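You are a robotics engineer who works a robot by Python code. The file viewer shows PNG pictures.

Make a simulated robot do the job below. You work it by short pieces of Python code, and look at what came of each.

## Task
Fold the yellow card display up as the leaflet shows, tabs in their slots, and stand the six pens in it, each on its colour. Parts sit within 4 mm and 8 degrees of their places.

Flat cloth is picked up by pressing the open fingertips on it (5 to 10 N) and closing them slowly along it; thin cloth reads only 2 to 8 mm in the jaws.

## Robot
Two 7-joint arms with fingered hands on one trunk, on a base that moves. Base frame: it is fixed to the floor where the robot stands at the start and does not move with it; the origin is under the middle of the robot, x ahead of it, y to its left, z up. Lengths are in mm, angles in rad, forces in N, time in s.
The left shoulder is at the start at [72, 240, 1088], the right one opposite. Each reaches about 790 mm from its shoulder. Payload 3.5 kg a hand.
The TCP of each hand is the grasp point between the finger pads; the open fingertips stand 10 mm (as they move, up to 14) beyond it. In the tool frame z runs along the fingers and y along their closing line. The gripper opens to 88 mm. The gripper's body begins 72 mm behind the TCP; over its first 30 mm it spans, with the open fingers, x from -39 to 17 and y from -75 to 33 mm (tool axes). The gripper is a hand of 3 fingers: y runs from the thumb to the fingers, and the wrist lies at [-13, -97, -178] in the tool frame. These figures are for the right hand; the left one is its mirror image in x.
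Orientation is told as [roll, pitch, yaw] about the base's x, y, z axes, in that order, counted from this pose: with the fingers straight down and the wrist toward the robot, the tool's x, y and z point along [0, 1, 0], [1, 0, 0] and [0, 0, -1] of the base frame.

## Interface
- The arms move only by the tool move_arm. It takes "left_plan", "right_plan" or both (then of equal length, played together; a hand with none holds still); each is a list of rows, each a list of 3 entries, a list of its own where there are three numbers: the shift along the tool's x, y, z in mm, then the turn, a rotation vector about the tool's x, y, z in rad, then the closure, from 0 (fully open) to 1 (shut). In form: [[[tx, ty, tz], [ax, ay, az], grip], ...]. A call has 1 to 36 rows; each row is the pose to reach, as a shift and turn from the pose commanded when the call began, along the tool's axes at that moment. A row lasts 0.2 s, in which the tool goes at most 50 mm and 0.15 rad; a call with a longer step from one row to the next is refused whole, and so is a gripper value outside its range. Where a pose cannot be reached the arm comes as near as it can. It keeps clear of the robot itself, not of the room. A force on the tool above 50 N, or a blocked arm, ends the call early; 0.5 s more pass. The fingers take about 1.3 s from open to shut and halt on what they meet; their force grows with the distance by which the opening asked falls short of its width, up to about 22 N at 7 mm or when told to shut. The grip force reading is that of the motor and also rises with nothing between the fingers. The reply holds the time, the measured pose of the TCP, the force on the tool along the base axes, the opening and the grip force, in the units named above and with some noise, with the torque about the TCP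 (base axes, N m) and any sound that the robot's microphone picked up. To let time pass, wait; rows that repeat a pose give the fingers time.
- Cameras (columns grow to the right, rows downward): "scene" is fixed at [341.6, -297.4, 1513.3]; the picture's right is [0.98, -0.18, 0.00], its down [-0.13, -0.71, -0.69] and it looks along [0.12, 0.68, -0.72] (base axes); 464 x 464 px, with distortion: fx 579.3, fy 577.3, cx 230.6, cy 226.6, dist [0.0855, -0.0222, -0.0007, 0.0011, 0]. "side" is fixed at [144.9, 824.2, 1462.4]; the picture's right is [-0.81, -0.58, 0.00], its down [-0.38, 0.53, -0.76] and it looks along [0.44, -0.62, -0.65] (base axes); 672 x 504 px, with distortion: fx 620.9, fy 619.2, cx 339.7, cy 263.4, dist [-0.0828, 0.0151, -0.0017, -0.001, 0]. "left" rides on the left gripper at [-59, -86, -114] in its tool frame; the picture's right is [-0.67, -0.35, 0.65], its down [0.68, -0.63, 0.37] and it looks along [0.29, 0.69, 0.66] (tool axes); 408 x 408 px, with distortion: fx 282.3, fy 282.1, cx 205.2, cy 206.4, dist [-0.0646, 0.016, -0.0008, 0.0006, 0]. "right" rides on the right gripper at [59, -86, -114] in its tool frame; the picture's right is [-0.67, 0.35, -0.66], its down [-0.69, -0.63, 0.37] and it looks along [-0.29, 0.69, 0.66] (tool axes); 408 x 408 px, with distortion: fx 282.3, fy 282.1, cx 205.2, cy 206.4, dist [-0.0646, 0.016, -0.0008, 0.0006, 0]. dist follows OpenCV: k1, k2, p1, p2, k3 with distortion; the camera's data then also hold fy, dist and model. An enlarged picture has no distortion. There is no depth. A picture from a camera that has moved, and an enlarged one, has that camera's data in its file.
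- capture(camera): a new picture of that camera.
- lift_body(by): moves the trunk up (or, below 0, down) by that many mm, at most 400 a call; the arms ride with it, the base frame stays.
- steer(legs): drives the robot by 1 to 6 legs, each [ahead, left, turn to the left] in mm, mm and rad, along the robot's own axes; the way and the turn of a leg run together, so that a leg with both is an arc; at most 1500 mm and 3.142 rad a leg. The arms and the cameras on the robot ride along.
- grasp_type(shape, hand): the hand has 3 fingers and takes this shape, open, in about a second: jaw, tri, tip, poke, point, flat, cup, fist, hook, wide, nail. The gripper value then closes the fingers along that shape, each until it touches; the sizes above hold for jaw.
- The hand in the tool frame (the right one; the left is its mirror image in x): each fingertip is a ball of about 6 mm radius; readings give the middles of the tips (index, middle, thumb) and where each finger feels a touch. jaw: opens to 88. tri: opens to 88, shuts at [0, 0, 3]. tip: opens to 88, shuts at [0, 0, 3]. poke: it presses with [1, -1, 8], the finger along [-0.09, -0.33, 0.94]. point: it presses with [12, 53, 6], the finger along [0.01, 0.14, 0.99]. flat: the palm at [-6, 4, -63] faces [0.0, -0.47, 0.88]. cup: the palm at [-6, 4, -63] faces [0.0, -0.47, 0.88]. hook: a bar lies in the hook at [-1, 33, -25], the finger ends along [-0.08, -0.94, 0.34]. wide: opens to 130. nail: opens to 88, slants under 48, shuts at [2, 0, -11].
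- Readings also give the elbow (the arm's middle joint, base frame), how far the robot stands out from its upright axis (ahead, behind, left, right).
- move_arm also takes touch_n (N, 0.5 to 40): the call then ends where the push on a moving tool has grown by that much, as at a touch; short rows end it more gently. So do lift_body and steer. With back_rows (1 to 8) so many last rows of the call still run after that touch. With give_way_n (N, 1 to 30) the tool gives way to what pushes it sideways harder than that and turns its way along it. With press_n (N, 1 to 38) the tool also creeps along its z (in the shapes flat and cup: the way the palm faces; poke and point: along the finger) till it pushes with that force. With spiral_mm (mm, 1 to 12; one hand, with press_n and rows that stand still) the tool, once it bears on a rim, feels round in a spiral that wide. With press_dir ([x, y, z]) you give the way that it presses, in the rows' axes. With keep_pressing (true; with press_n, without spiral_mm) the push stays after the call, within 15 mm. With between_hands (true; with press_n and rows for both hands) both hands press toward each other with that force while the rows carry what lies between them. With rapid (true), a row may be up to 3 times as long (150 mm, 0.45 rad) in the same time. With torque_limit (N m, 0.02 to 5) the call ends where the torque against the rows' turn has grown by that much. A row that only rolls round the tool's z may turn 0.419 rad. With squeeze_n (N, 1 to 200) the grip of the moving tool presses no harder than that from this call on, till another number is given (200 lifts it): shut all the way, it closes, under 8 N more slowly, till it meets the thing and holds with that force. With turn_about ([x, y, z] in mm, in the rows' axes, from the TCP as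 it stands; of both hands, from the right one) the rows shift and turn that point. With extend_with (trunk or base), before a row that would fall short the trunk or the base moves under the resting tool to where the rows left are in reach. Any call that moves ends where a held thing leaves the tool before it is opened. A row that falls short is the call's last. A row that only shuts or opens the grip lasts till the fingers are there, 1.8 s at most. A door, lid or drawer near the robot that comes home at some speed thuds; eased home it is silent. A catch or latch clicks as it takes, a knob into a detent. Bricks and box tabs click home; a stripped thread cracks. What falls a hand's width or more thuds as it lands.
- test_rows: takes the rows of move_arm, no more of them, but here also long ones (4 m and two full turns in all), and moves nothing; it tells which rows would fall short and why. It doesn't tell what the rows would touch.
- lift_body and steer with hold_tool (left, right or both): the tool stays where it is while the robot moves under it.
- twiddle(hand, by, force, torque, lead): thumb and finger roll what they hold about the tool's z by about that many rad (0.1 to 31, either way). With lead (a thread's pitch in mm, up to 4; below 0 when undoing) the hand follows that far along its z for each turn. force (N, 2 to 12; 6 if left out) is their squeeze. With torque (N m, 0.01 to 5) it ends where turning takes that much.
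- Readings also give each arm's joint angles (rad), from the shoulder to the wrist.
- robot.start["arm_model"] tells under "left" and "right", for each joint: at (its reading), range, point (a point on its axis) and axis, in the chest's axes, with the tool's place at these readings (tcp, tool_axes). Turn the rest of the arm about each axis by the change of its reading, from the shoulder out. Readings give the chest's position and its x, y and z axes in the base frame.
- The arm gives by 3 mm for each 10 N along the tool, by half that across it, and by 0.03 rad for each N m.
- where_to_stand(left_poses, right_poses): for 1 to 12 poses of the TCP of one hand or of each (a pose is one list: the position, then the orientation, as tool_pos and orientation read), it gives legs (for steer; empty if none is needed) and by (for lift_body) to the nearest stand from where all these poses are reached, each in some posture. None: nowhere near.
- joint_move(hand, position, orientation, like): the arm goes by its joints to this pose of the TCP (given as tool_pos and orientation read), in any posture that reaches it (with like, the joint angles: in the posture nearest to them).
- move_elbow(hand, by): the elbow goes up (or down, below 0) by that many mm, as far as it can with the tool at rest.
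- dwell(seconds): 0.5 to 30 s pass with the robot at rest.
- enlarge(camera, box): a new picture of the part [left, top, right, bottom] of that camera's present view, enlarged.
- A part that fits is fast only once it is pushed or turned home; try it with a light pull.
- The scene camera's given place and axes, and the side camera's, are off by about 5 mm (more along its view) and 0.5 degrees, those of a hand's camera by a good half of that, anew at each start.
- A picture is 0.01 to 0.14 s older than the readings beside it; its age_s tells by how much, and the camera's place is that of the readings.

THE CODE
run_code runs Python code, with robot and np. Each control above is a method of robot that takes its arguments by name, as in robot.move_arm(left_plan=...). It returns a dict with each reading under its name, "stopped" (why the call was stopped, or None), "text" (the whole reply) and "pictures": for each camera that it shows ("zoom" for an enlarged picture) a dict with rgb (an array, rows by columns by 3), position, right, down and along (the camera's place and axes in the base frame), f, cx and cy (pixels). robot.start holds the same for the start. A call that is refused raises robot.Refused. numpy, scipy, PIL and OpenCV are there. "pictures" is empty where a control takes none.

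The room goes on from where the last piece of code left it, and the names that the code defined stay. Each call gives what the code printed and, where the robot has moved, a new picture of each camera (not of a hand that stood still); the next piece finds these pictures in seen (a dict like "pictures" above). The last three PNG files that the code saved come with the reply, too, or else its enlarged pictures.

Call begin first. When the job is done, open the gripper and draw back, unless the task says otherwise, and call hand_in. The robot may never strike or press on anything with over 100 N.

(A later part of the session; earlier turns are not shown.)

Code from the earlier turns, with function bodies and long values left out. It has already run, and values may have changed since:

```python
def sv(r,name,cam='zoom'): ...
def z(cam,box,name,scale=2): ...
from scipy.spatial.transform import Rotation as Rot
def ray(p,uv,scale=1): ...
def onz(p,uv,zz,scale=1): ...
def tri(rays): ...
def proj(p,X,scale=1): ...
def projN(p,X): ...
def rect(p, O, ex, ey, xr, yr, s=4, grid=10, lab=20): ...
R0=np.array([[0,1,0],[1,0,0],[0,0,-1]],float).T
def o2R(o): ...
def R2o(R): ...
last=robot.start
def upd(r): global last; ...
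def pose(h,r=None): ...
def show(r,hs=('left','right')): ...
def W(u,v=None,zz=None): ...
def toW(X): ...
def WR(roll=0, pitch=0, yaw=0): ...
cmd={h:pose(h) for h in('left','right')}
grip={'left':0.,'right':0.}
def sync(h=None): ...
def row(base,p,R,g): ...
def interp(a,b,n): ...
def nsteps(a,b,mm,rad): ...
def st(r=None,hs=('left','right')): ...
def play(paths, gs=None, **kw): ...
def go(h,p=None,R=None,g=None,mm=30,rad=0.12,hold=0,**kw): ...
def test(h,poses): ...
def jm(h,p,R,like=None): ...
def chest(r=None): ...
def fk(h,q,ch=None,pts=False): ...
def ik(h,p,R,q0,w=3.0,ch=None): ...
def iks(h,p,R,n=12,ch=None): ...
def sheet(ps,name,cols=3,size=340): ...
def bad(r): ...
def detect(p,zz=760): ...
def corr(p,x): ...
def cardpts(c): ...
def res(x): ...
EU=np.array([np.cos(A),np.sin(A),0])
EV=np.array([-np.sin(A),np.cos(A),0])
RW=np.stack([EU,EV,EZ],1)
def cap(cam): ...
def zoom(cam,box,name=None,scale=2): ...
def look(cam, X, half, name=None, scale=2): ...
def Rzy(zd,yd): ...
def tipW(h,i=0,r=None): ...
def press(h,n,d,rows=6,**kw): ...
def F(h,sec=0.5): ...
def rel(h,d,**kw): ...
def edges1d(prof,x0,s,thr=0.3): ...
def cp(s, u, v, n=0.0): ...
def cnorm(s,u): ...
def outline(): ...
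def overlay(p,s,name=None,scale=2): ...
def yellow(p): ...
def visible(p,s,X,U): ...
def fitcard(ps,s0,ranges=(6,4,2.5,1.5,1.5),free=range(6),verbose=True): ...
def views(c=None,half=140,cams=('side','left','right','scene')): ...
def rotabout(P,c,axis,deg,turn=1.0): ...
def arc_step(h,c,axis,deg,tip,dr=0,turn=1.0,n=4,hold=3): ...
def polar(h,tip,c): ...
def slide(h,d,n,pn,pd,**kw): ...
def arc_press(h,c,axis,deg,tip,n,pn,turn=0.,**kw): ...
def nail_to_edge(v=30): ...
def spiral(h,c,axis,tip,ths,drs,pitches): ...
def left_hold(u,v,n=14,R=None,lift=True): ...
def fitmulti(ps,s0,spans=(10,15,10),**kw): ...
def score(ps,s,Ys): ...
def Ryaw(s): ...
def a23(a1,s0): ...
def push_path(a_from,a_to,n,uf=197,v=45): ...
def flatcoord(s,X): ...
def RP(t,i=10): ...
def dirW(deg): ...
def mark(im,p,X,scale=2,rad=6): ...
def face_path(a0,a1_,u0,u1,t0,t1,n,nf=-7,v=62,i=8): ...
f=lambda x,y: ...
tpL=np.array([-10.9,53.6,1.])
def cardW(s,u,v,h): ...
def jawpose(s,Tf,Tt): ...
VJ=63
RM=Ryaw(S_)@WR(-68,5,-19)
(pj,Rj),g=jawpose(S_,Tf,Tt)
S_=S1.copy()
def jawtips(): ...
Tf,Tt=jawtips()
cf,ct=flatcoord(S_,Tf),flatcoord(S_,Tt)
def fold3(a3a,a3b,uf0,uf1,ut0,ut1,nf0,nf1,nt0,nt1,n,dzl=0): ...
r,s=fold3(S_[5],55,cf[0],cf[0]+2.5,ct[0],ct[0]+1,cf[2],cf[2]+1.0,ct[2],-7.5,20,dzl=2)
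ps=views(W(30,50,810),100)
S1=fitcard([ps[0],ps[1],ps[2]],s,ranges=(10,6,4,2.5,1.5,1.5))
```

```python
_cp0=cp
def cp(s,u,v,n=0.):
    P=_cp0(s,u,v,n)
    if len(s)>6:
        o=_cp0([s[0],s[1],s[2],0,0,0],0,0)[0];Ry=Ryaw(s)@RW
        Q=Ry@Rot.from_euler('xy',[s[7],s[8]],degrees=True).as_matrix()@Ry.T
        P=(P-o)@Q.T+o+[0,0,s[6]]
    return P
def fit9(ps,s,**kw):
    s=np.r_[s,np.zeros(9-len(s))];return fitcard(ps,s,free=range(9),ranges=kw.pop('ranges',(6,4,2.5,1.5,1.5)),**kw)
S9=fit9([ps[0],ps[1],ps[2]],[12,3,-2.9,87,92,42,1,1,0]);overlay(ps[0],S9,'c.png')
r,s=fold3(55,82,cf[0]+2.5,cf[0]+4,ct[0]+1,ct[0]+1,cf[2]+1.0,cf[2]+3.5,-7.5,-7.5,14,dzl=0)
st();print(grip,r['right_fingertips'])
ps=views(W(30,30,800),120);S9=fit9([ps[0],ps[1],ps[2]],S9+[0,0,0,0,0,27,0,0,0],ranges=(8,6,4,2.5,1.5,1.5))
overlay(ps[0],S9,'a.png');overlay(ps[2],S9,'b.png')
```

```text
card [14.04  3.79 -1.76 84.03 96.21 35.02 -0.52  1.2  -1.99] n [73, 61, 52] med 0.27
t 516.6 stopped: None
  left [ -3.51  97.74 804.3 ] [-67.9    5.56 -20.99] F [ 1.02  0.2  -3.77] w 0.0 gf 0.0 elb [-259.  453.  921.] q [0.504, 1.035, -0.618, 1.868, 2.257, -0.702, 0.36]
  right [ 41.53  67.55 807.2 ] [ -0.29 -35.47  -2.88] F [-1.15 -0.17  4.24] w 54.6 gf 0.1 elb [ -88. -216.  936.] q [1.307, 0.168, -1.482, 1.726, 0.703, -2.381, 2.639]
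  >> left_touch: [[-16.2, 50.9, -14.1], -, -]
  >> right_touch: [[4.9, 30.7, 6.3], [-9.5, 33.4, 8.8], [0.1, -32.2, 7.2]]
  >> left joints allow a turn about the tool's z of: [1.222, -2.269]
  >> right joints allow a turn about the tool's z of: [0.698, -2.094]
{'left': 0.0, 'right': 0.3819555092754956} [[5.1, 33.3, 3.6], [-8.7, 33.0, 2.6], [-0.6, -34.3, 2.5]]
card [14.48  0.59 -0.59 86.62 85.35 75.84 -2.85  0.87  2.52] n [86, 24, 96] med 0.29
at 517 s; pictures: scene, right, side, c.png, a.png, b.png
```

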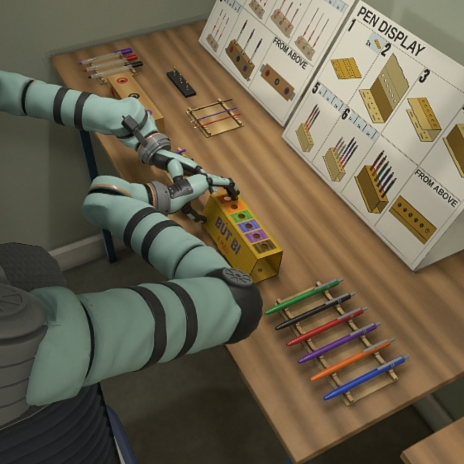

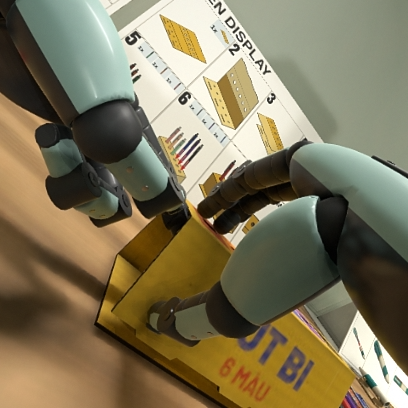

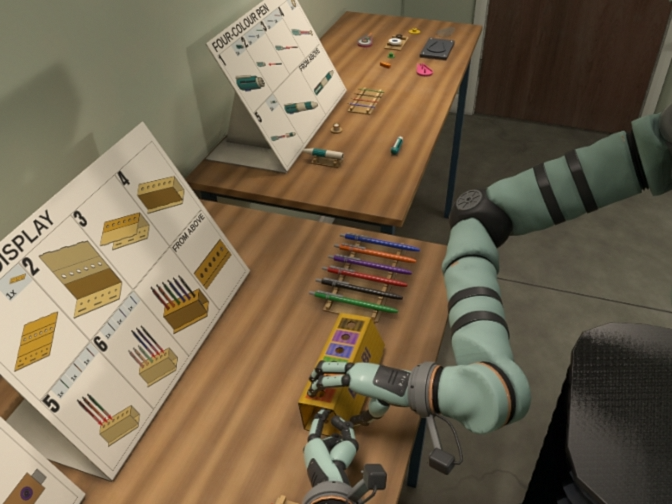

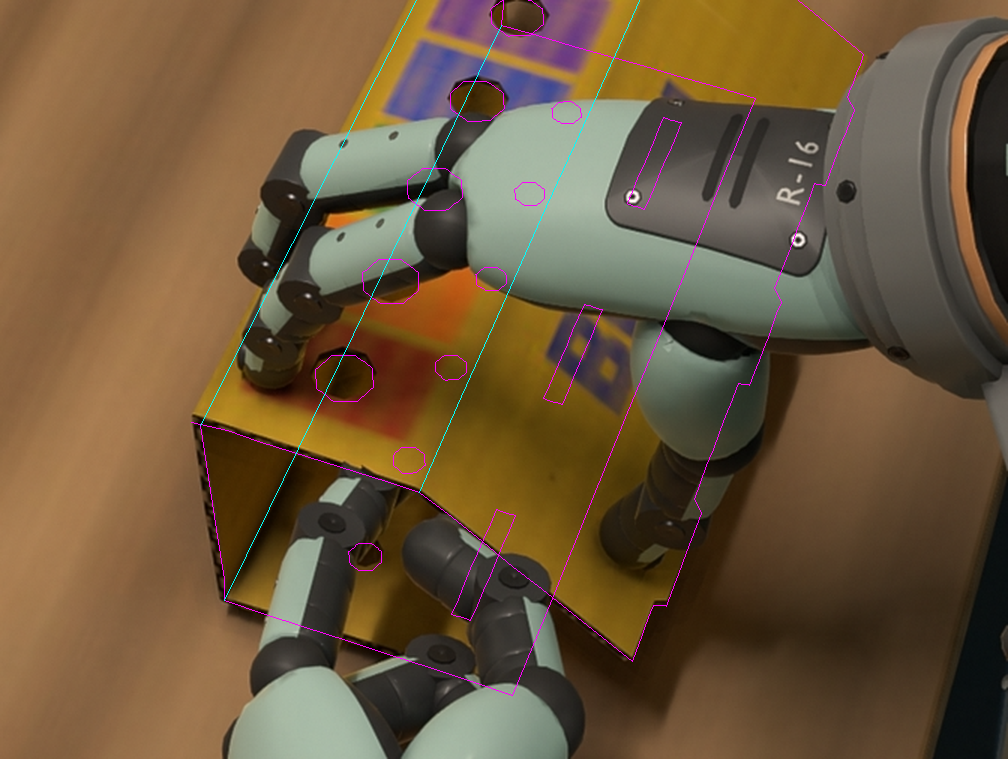

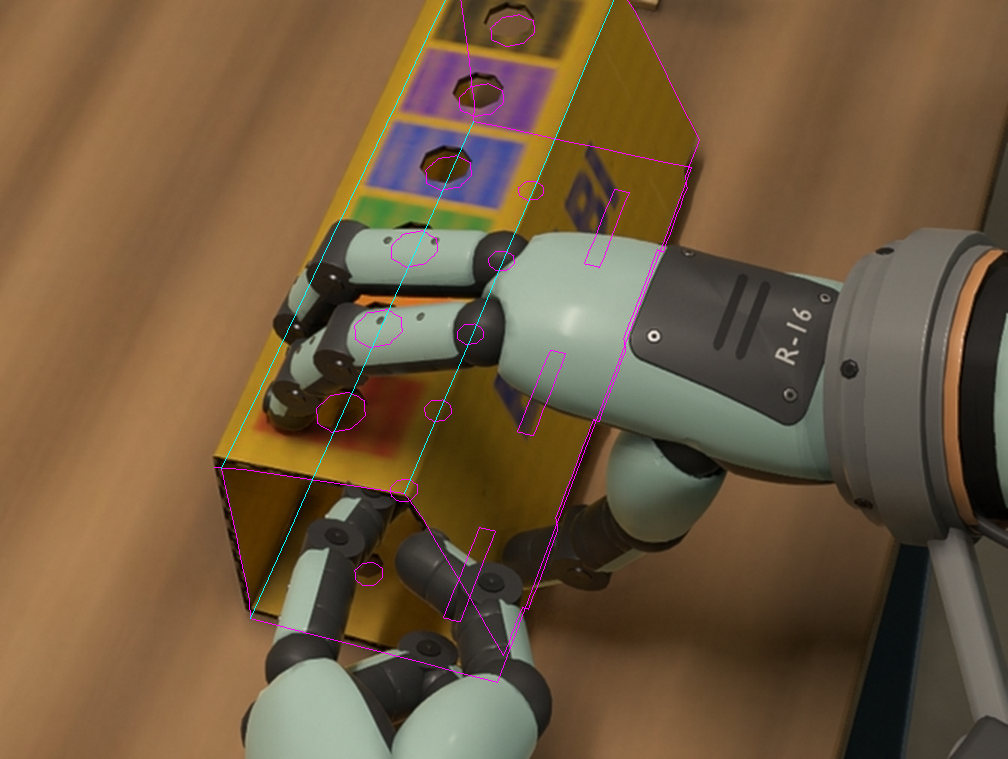

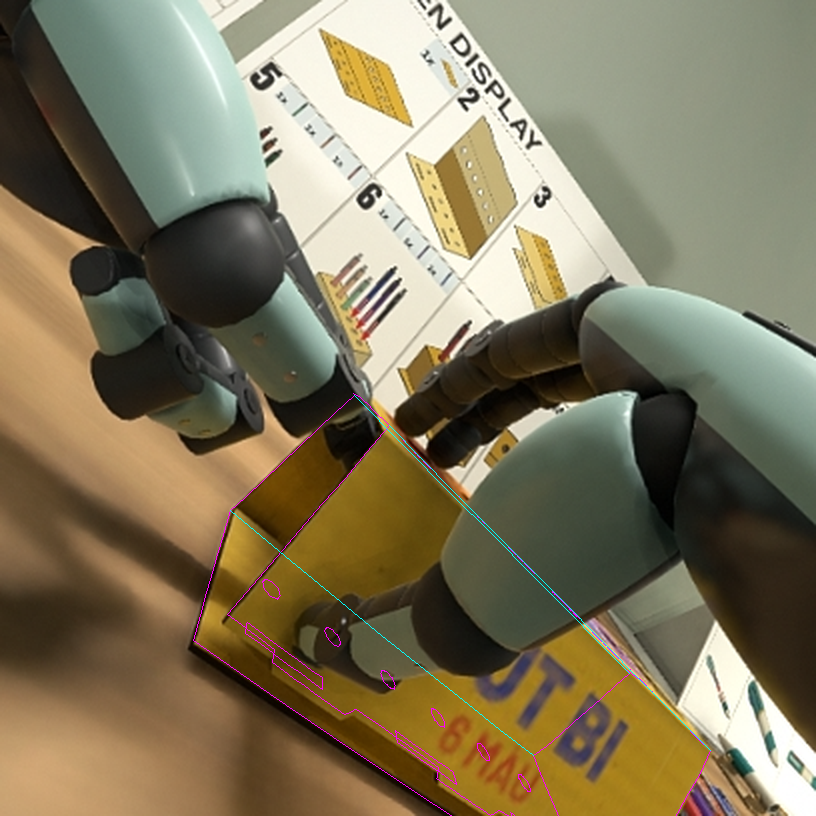

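```python
r,s=fold3(82,102,cf[0]+4,cf[0]+5.5,ct[0]+1,ct[0]+1,cf[2]+3.5,cf[2]+4,-7.5,-7.5,12,dzl=0)
st();print(grip,r['right_fingertips'])
ps=views(W(30,20,800),120);S9=fit9([ps[0],ps[3],ps[2]],[14,2,-1,86,86,96,0,0.5,0],ranges=(8,6,4,2.5,1.5,1.5))
overlay(ps[0],S9,'a.png');overlay(ps[2],S9,'b.png');overlay(ps[3],S9,'c.png')
```

```text
t 520.1 stopped: None
  left [ -3.43  99.29 804.1 ] [-67.9    5.44 -20.99] F [ 0.53  1.08 -2.81] w 0.0 gf 0.1 elb [-259.  453.  921.] q [0.503, 1.037, -0.616, 1.869, 2.255, -0.7, 0.358]
  right [ 47.54  67.3  803.4 ] [ -0.06 -48.07  -2.94] F [-0.29 -0.65  3.59] w 46.0 gf 3.6 elb [-112. -214.  906.] q [1.206, 0.131, -1.525, 1.634, 0.36, -2.347, 2.595]
  >> left_touch: [[-15.6, 51.1, -12.0], -, -]
  >> right_touch: [[4.6, 26.1, 5.8], [-10.2, 26.3, 6.4], [-0.1, -24.8, 7.0]]
  >> left joints allow a turn about the tool's z of: [1.222, -2.269]
  >> right joints allow a turn about the tool's z of: [0.698, -1.92]
{'left': 0.0, 'right': 0.4911640006887674} [[4.5, 30.2, 3.1], [-8.9, 30.7, 2.9], [0.1, -27.8, 2.9]]
card [17.91 -2.27  0.19 82.46 89.89 92.19 -3.   -0.87 -2.75] n [119, 210, 87] med 0.35
at 520 s; pictures: scene, right, side, a.png, b.png, c.png
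```

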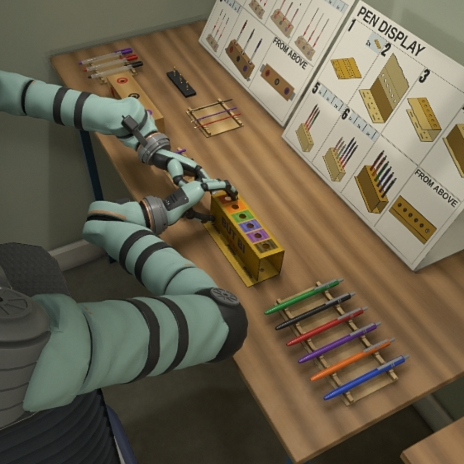

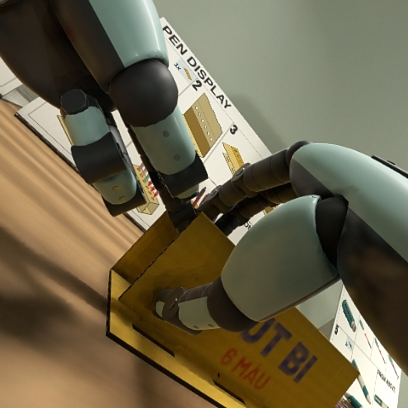

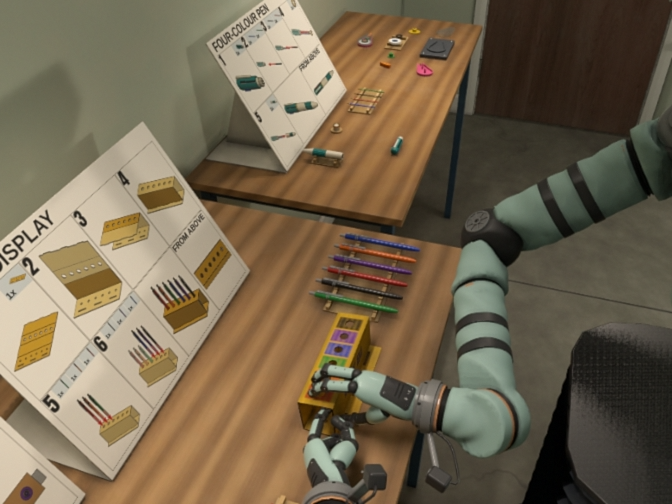

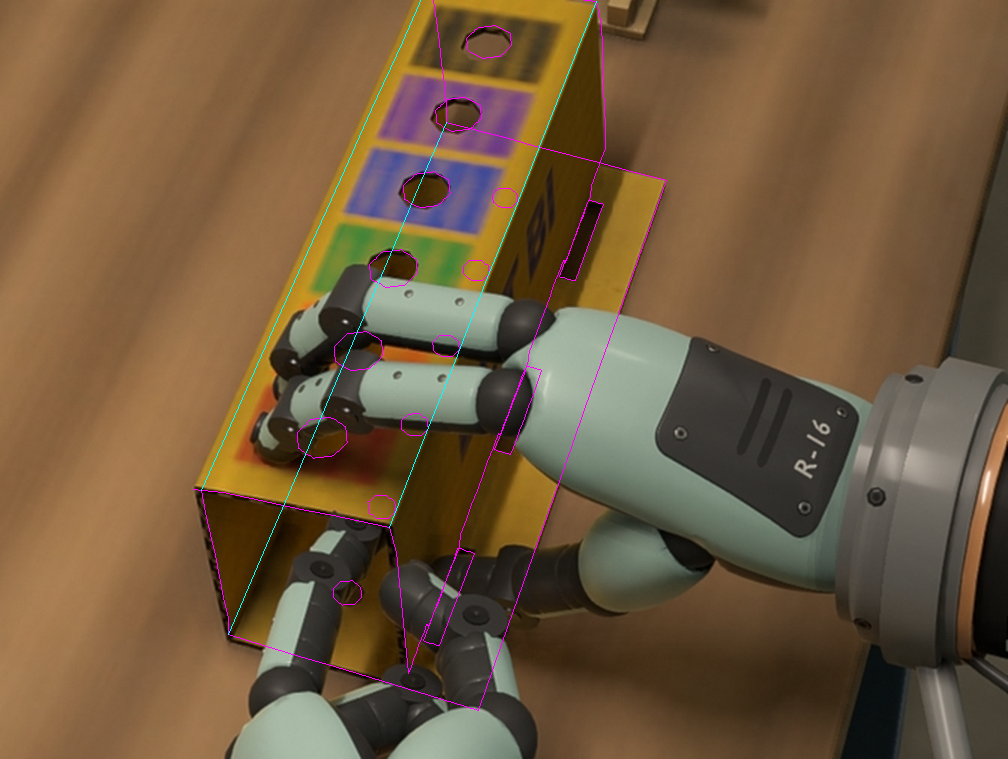

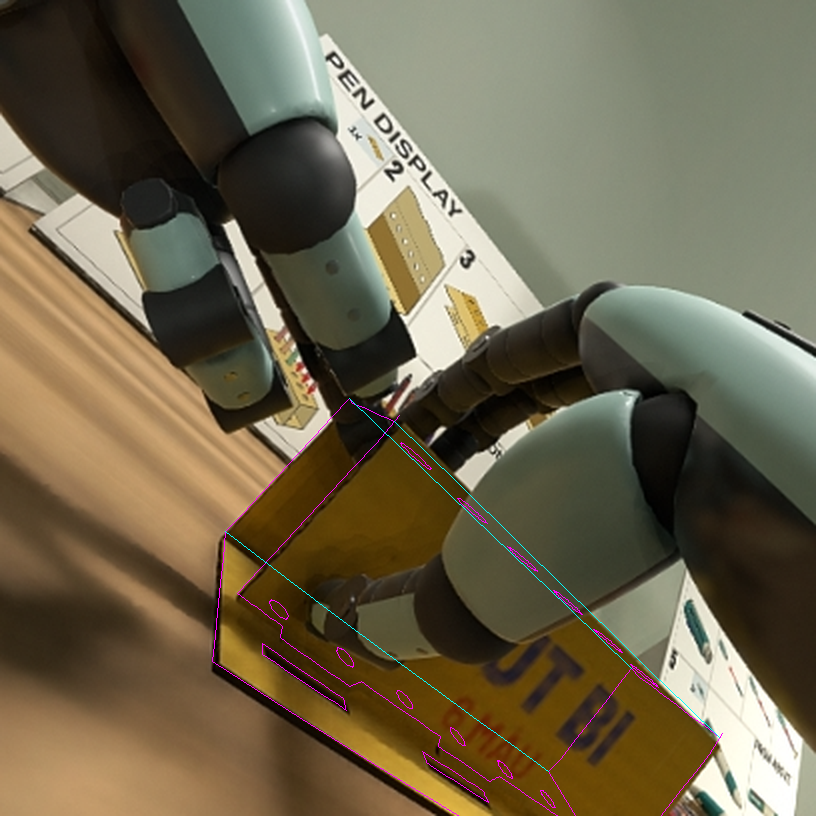

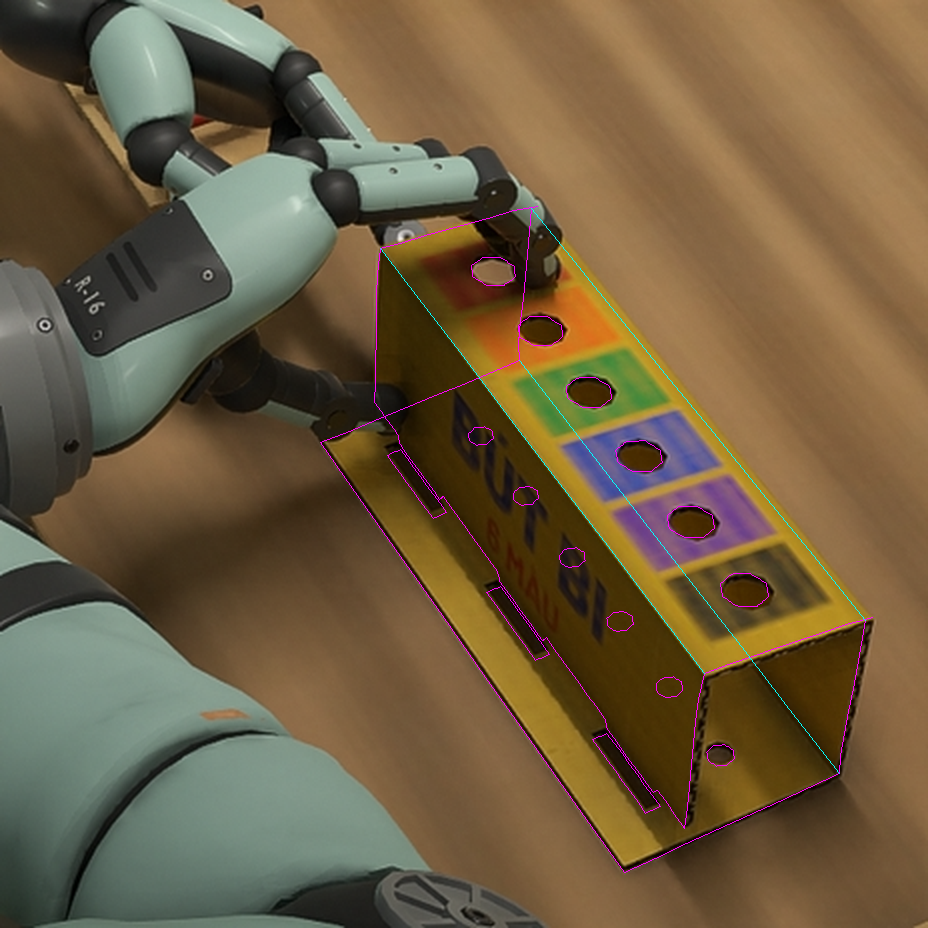

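```python
camR=np.array([59,-86,-114.])
print('now',toW(cmd['right'][0]+cmd['right'][1]@camR))
for a3,ut in((112,206),(124,206),(124,201)):
    s=S_.copy();s[5]=a3
    (pj,Rj),g=jawpose(s,cp(s,cf[0]+5.5,cf[1],cf[2]+4)[0],cp(s,ut,cf[1],-7.5)[0]);print(a3,ut,g,toW(pj+Rj@camR),Rot.from_matrix(RW.T@Rj@R0.T).as_euler('xyz',degrees=True),toW(cp(s,ut,cf[1],-7.5)[0]))
p=cap('side');rect(p,W(0,0,760.3),-EV,EU,(-250,400),(-130,60),s=1.6,grid=10,lab=50).save('a.png')
```

```text
now [-91.44 133.9  814.63]
112 206 0.5552640093550436 [-88.53 133.75 803.16] [ -0.   -53.03  -2.88] [ 38.15  68.31 781.07]
124 206 0.6240917774737069 [-83.25 133.49 785.21] [ -0.   -60.47  -2.88] [ 46.71  67.88 782.77]
124 201 0.6523251713418876 [-85.39 133.59 801.73] [  0.   -54.81  -2.88] [ 44.4  68.  787.2]
at 520 s; pictures: a.png
```

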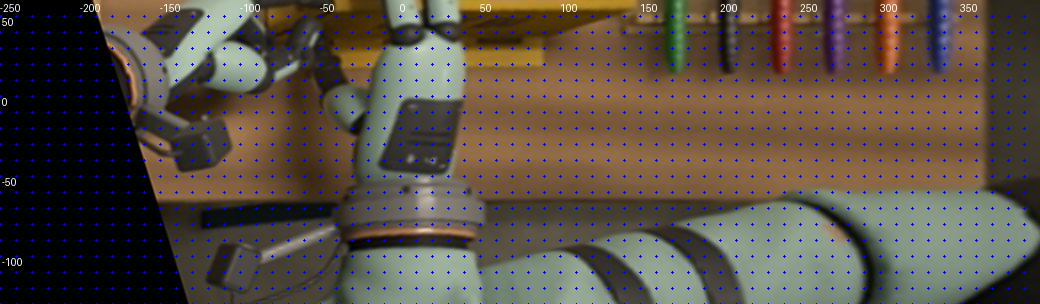

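```python
r,s=fold3(102,122,cf[0]+5.5,cf[0]+5.5,ct[0]+1,205,cf[2]+4,cf[2]+4,-7.5,-7.5,14,dzl=0)
st();print(grip,r['right_fingertips'])
ps=views(W(45,0,790),110);S9=fit9([ps[0],ps[3],ps[2]],S9+[1,0,0,0,0,16,0,0,0],ranges=(8,6,4,2.5,1.5,1.5))
overlay(ps[0],S9,'a.png');overlay(ps[2],S9,'b.png');overlay(ps[3],S9,'c.png')
```

```text
t 523.6 stopped: None
  left [ -3.11  99.29 804.3 ] [-68.01   5.16 -20.81] F [ 2.29  1.06 -0.48] w 0.0 gf 0.0 elb [-260.  456.  919.] q [0.501, 1.035, -0.613, 1.871, 2.255, -0.698, 0.356]
  right [ 54.1   66.14 805.2 ] [  0.11 -57.98  -3.22] F [-2.46 -0.47  0.89] w 37.5 gf 4.6 elb [-120. -215.  893.] q [1.169, 0.108, -1.574, 1.538, 0.159, -2.334, 2.62]
  >> left_touch: [[-12.3, 49.7, 0.0], -, -]
  >> right_touch: [[4.9, 20.2, 3.9], [-8.9, 20.6, 5.1], [0.0, -20.7, 5.6]]
  >> left joints allow a turn about the tool's z of: [1.222, -2.269]
  >> right joints allow a turn about the tool's z of: [0.698, -1.745]
{'left': 0.0, 'right': 0.6183862593923279} [[4.8, 24.5, 2.9], [-9.3, 25.1, 3.8], [-0.5, -24.4, 1.8]]
card [ 19.88  -3.93   2.87  83.62  88.7  111.43  -2.07  -0.78  -0.92] n [106, 205, 97] med 0.34
at 524 s; pictures: scene, right, side, a.png, b.png, c.png
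```

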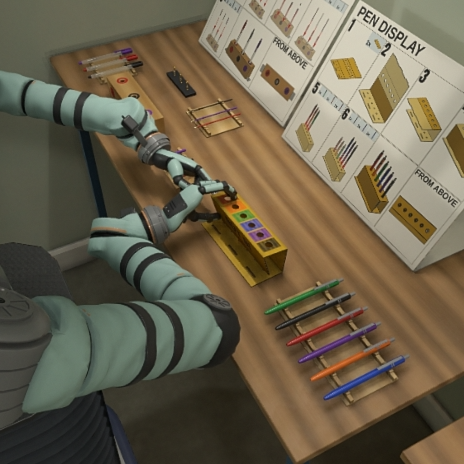

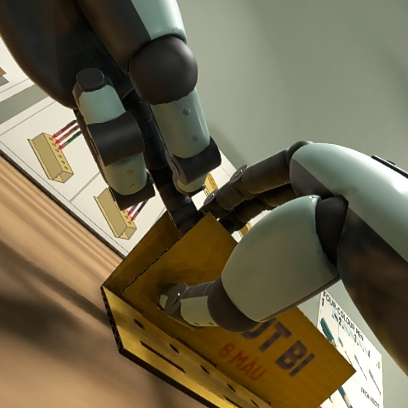

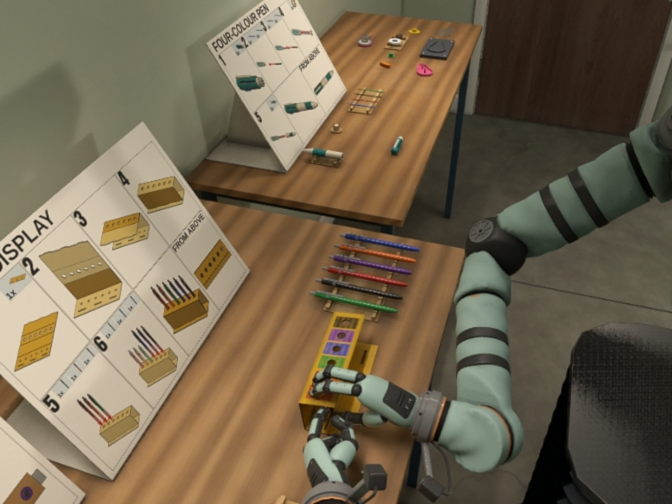

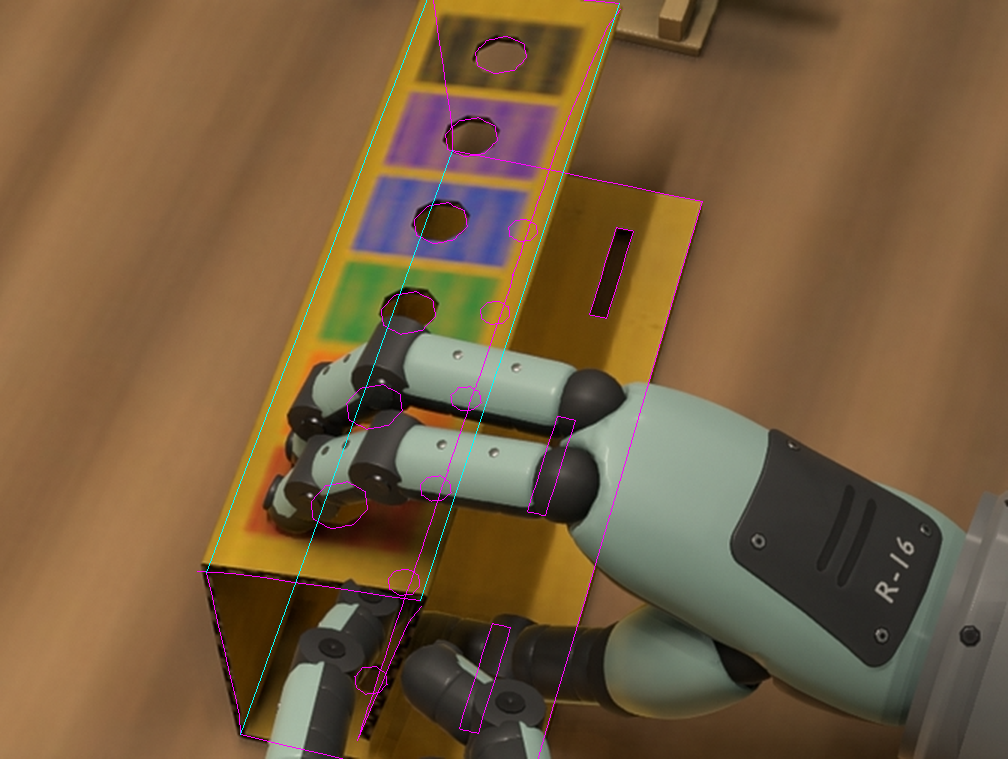

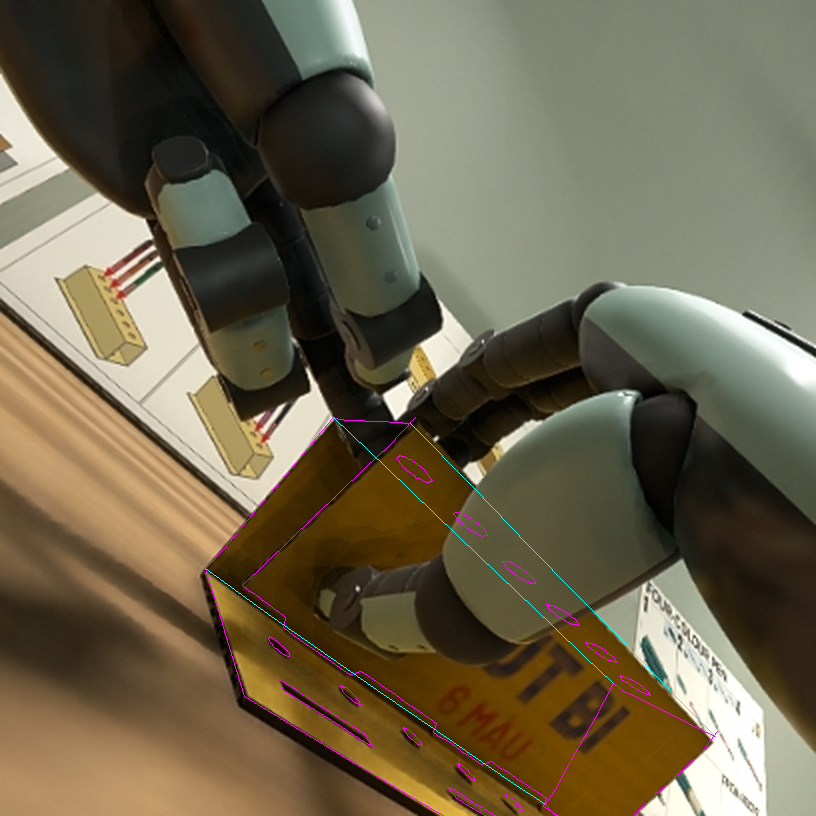

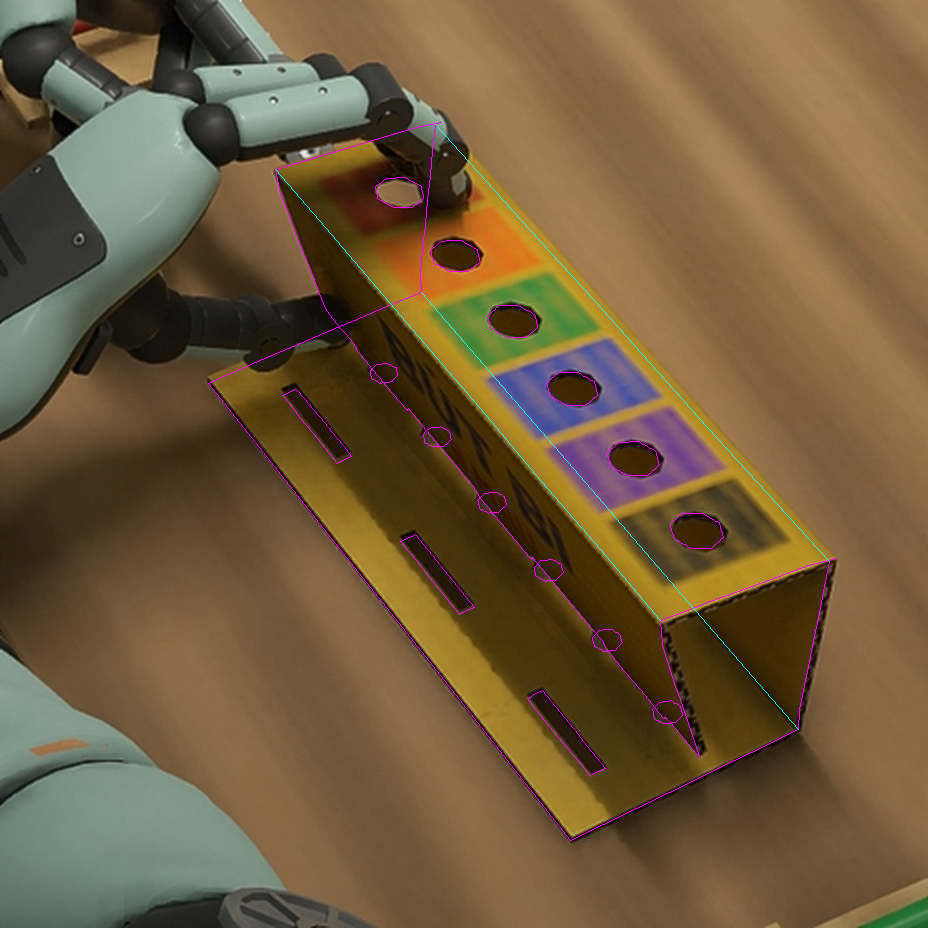

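```python
for i in range(3):
    print(F('right',30),RW.T@np.array(last['left_mean force']),last['right_grasp_force'])
    ps=views(W(45,0,790),110);S9=fit9([ps[0],ps[3],ps[2]],S9,ranges=(4,2.5,1.5,1.5))
overlay(ps[0],S9,'a.png');overlay(ps[2],S9,'b.png');overlay(ps[3],S9,'c.png')
```

```text
[-2.69 -0.81  1.41] [ 2.82  0.81 -0.4 ] 5.5
card [ 18.76  -4.11   3.61  85.25  88.29 115.43  -0.24  -0.17   1.06] n [103, 246, 73] med 0.27
[-2.76 -0.52  2.  ] [ 2.66  0.56 -1.14] 0.3
card [ 23.48  -6.19   6.01  83.37  90.82 109.47  -1.87  -0.61  -1.02] n [103, 208, 103] med 0.39
[-1.94 -0.59  2.4 ] [ 1.91  0.56 -1.88] 1.2
card [ 27.45  -8.2    9.14  86.28  90.13 110.98  -0.13  -0.1    1.09] n [107, 219, 95] med 0.31
at 614 s; pictures: scene, right, side, a.png, b.png, c.png
```

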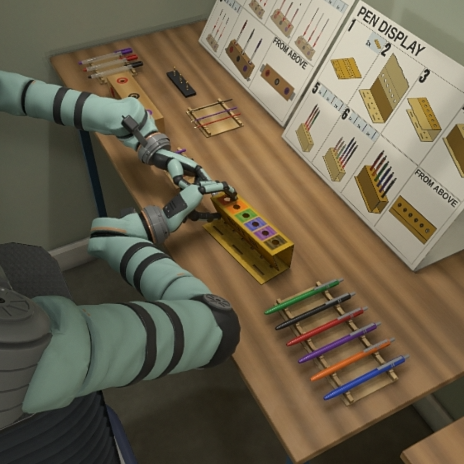

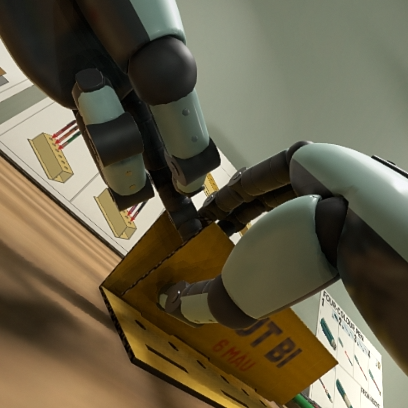

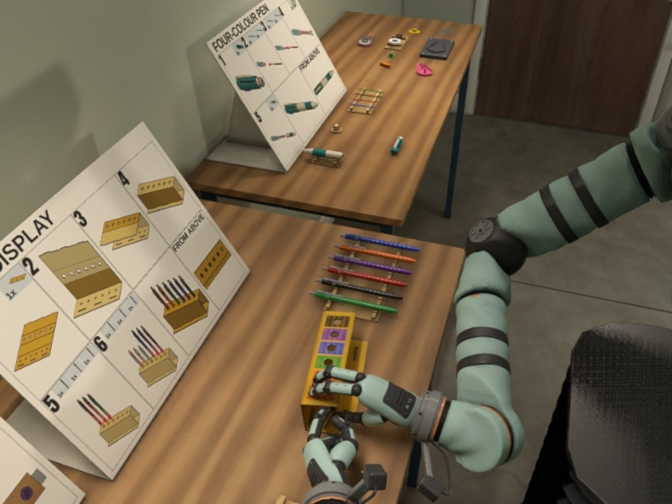

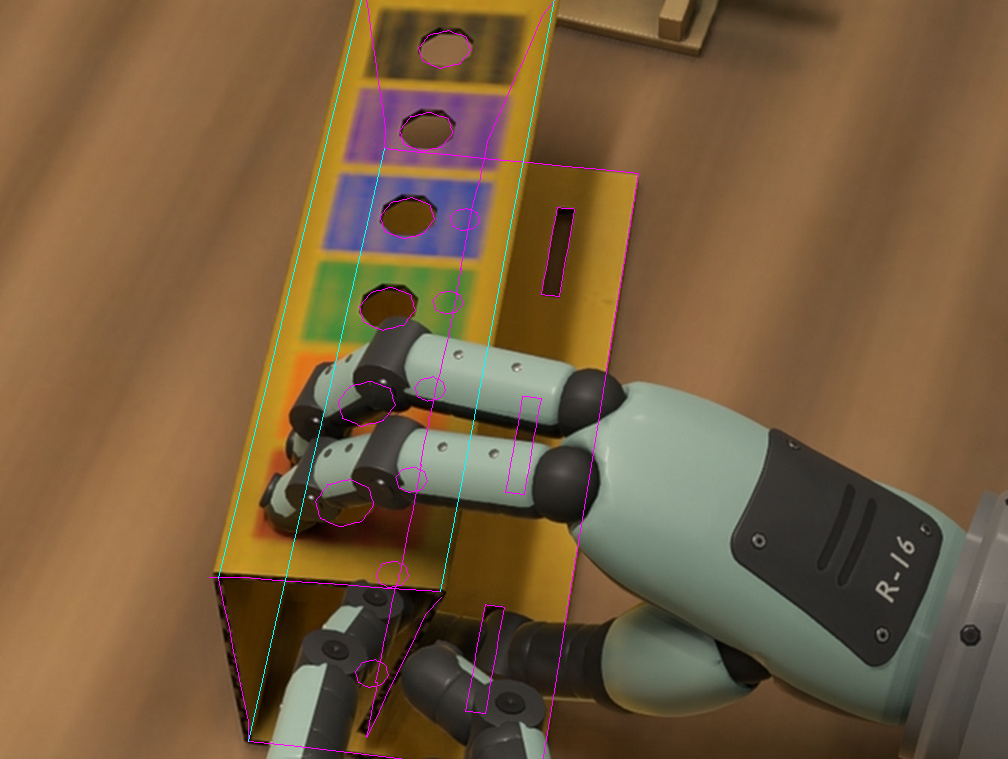

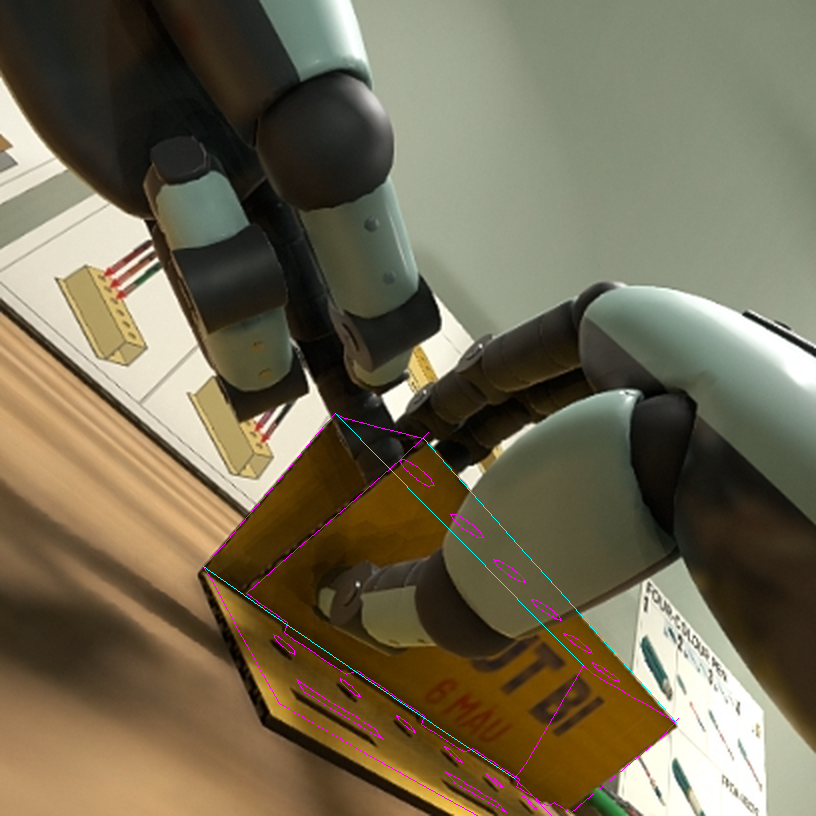

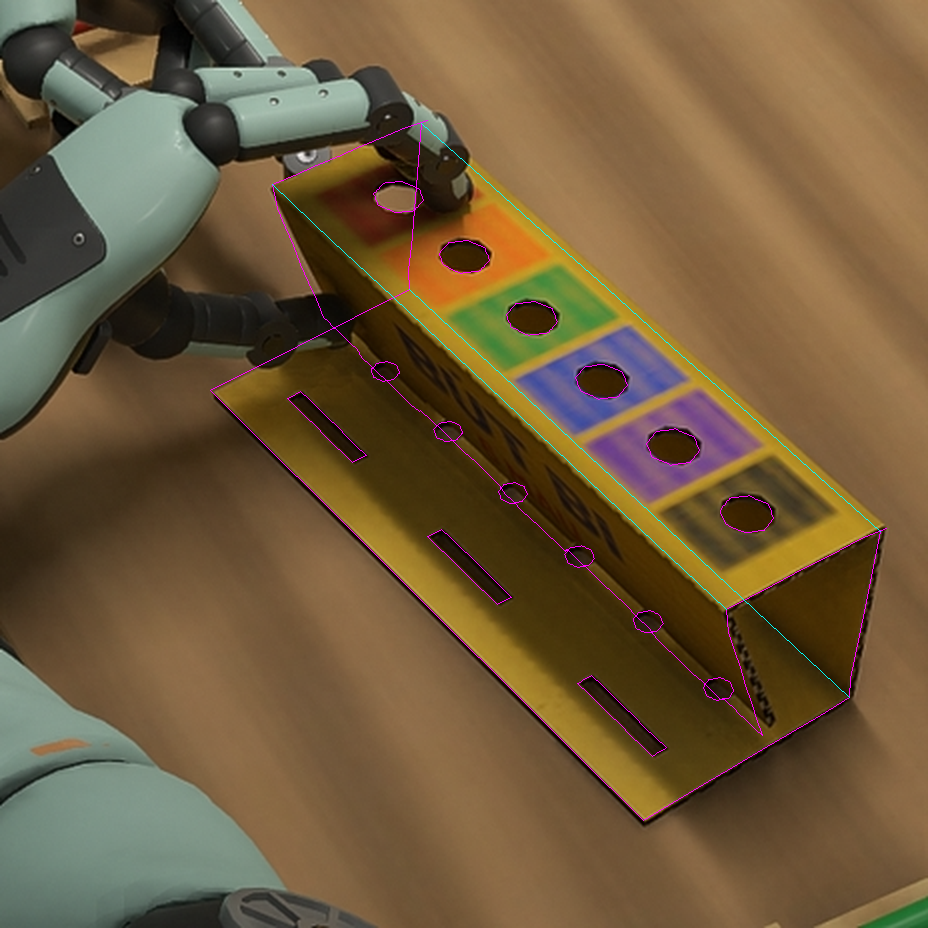

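```python
r,s=fold3(122,78,cf[0]+5.5,cf[0]+5.5,205,205,cf[2]+4,cf[2]+1,-7.5,-9,18,dzl=0)
r=rel('right',(-6,0,8),mm=2);r=rel('right',(-25,0,35),mm=10,hold=3)
st()
ps=views(W(50,0,790),110);S1=fitmulti([ps[0],ps[3]],[27,-8,9,87,89,92],spans=(3,3,3))
overlay(ps[0],S1,'a.png');overlay(ps[2],S1,'b.png');overlay(ps[3],S1,'c.png')
```

```text
t 621.1 stopped: None
  left [ -3.52  99.   804.4 ] [-67.84   5.21 -21.1 ] F [ 0.11  0.1  -0.2 ] w 0.0 gf 0.1 elb [-260.  454.  916.] q [0.503, 1.033, -0.613, 1.869, 2.257, -0.702, 0.354]
  right [  7.83  66.27 851.5 ] [ -0.11 -33.58  -2.82] F [ 0.06 -0.11 -0.03] w 53.0 gf 0.1 elb [-134. -212.  877.] q [1.065, 0.084, -1.223, 1.887, 0.515, -2.499, 2.327]
  >> right joints allow a turn about the tool's z of: [0.524, -2.094]
card [26.91 -9.35  9.36 84.37 89.96 90.47] n [113, 211] med 0.22
at 621 s; pictures: scene, right, side, a.png, b.png, c.png
```

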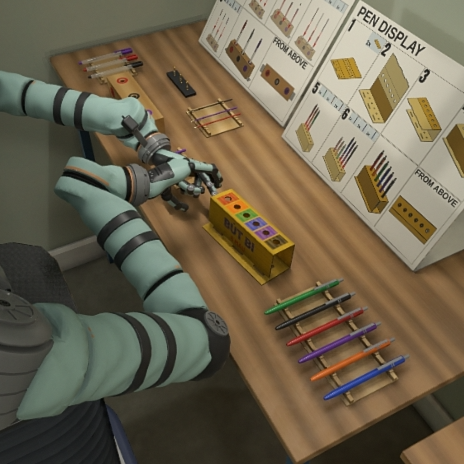

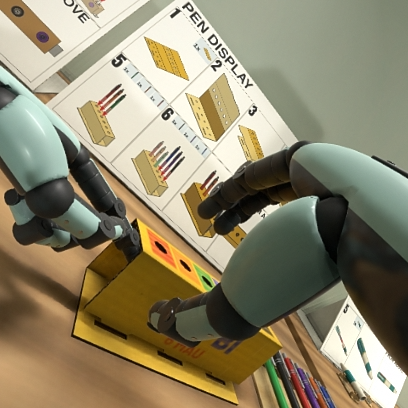

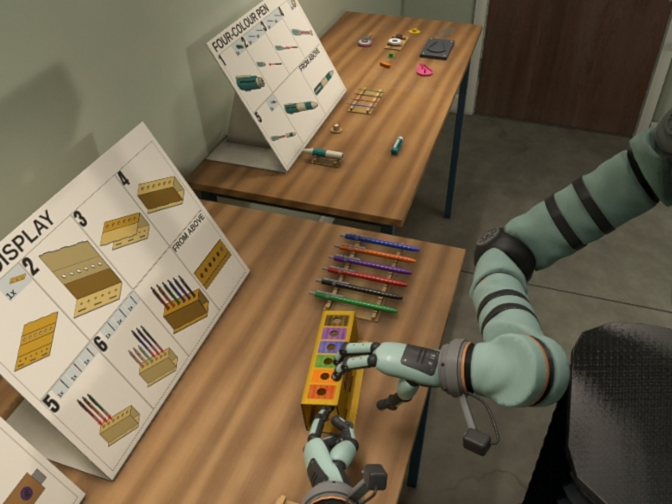

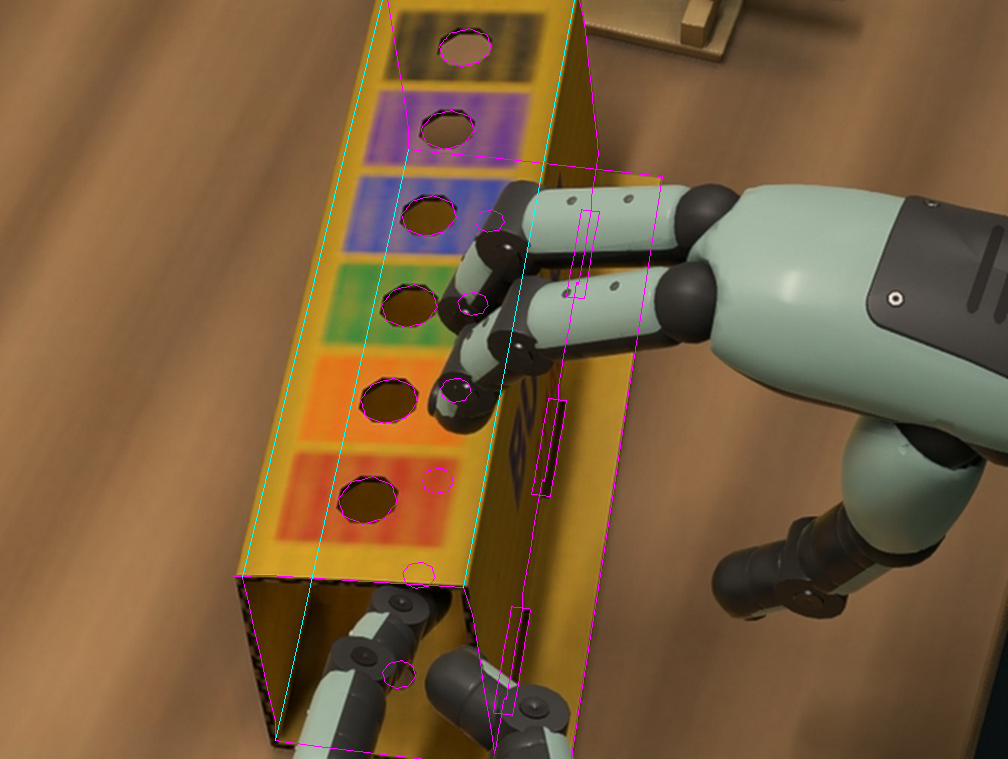

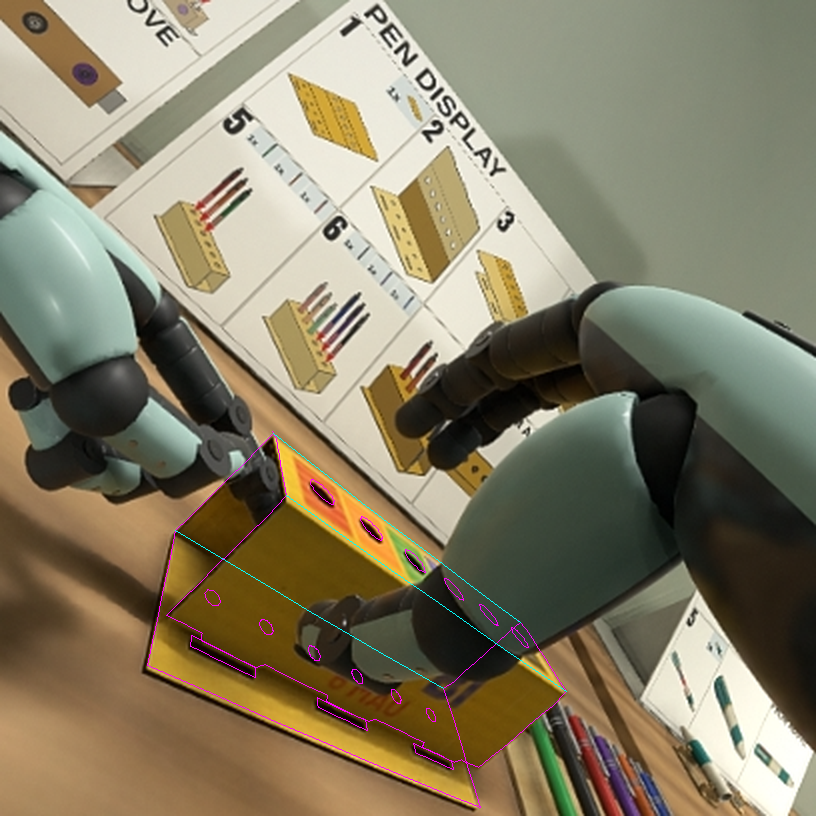

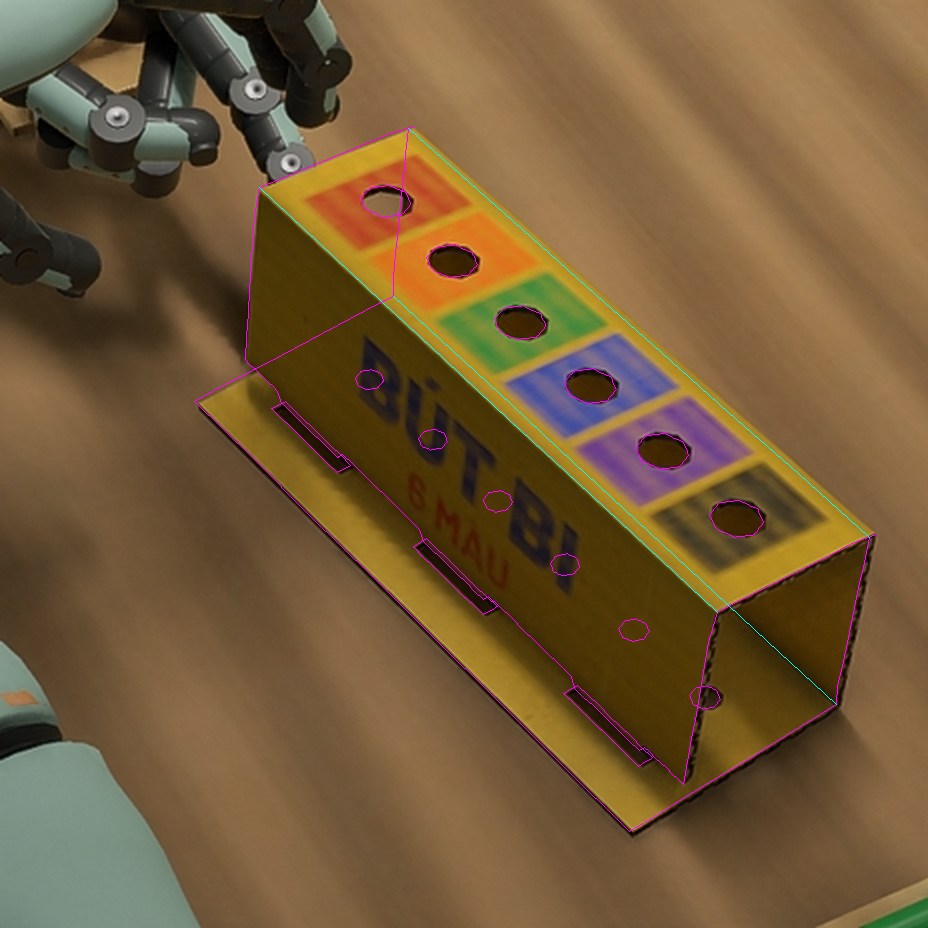

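```python
S_=S1.copy()
sync('left');d=Ryaw(S_)@EV
r=go('left',cmd['left'][0]+[0,0,-4]+2*EU,mm=1.5)
r=go('left',cmd['left'][0]+45*d+[0,0,8]+6*EU,mm=5)
r=go('left',cmd['left'][0]+[0,0,45],mm=10,hold=2)
r=go('right',W(0,20,900),WR(0,-15,0),mm=15);st()
ps=views(W(50,0,790),110);S1=fitcard([ps[0],ps[3]],S_);print(toW(cp(S1,222.3,0)[0])-toW(cp(S1,15.5,0)[0]))
overlay(ps[0],S1,'a.png');overlay(ps[1],S1,'b.png');overlay(ps[3],S1,'c.png')
```

```text
t 627.3 stopped: None
  left [ -2.09 142.76 853.1 ] [-67.9    5.27 -21.1 ] F [0.19 0.26 0.2 ] w 0.0 gf 0.1 elb [-274.  479.  954.] q [0.456, 1.168, -0.471, 1.911, 2.421, -0.808, 0.374]
  right [  0.03  21.31 900.7 ] [ -0.06 -14.95   0.16] F [-0.09 -0.29  0.1 ] w 53.0 gf 0.1 elb [-163. -200.  854.] q [0.915, -0.009, -0.787, 2.098, 0.883, -2.768, 2.063]
  >> right joints allow a turn about the tool's z of: [0.175, -5.934]
card [26.84 -9.43  9.37 84.37 90.07 90.46] n [129, 218] med 0.22
[0.53 0.09 3.37]
at 627 s; pictures: scene, right, left, side, a.png, b.png, c.png
```

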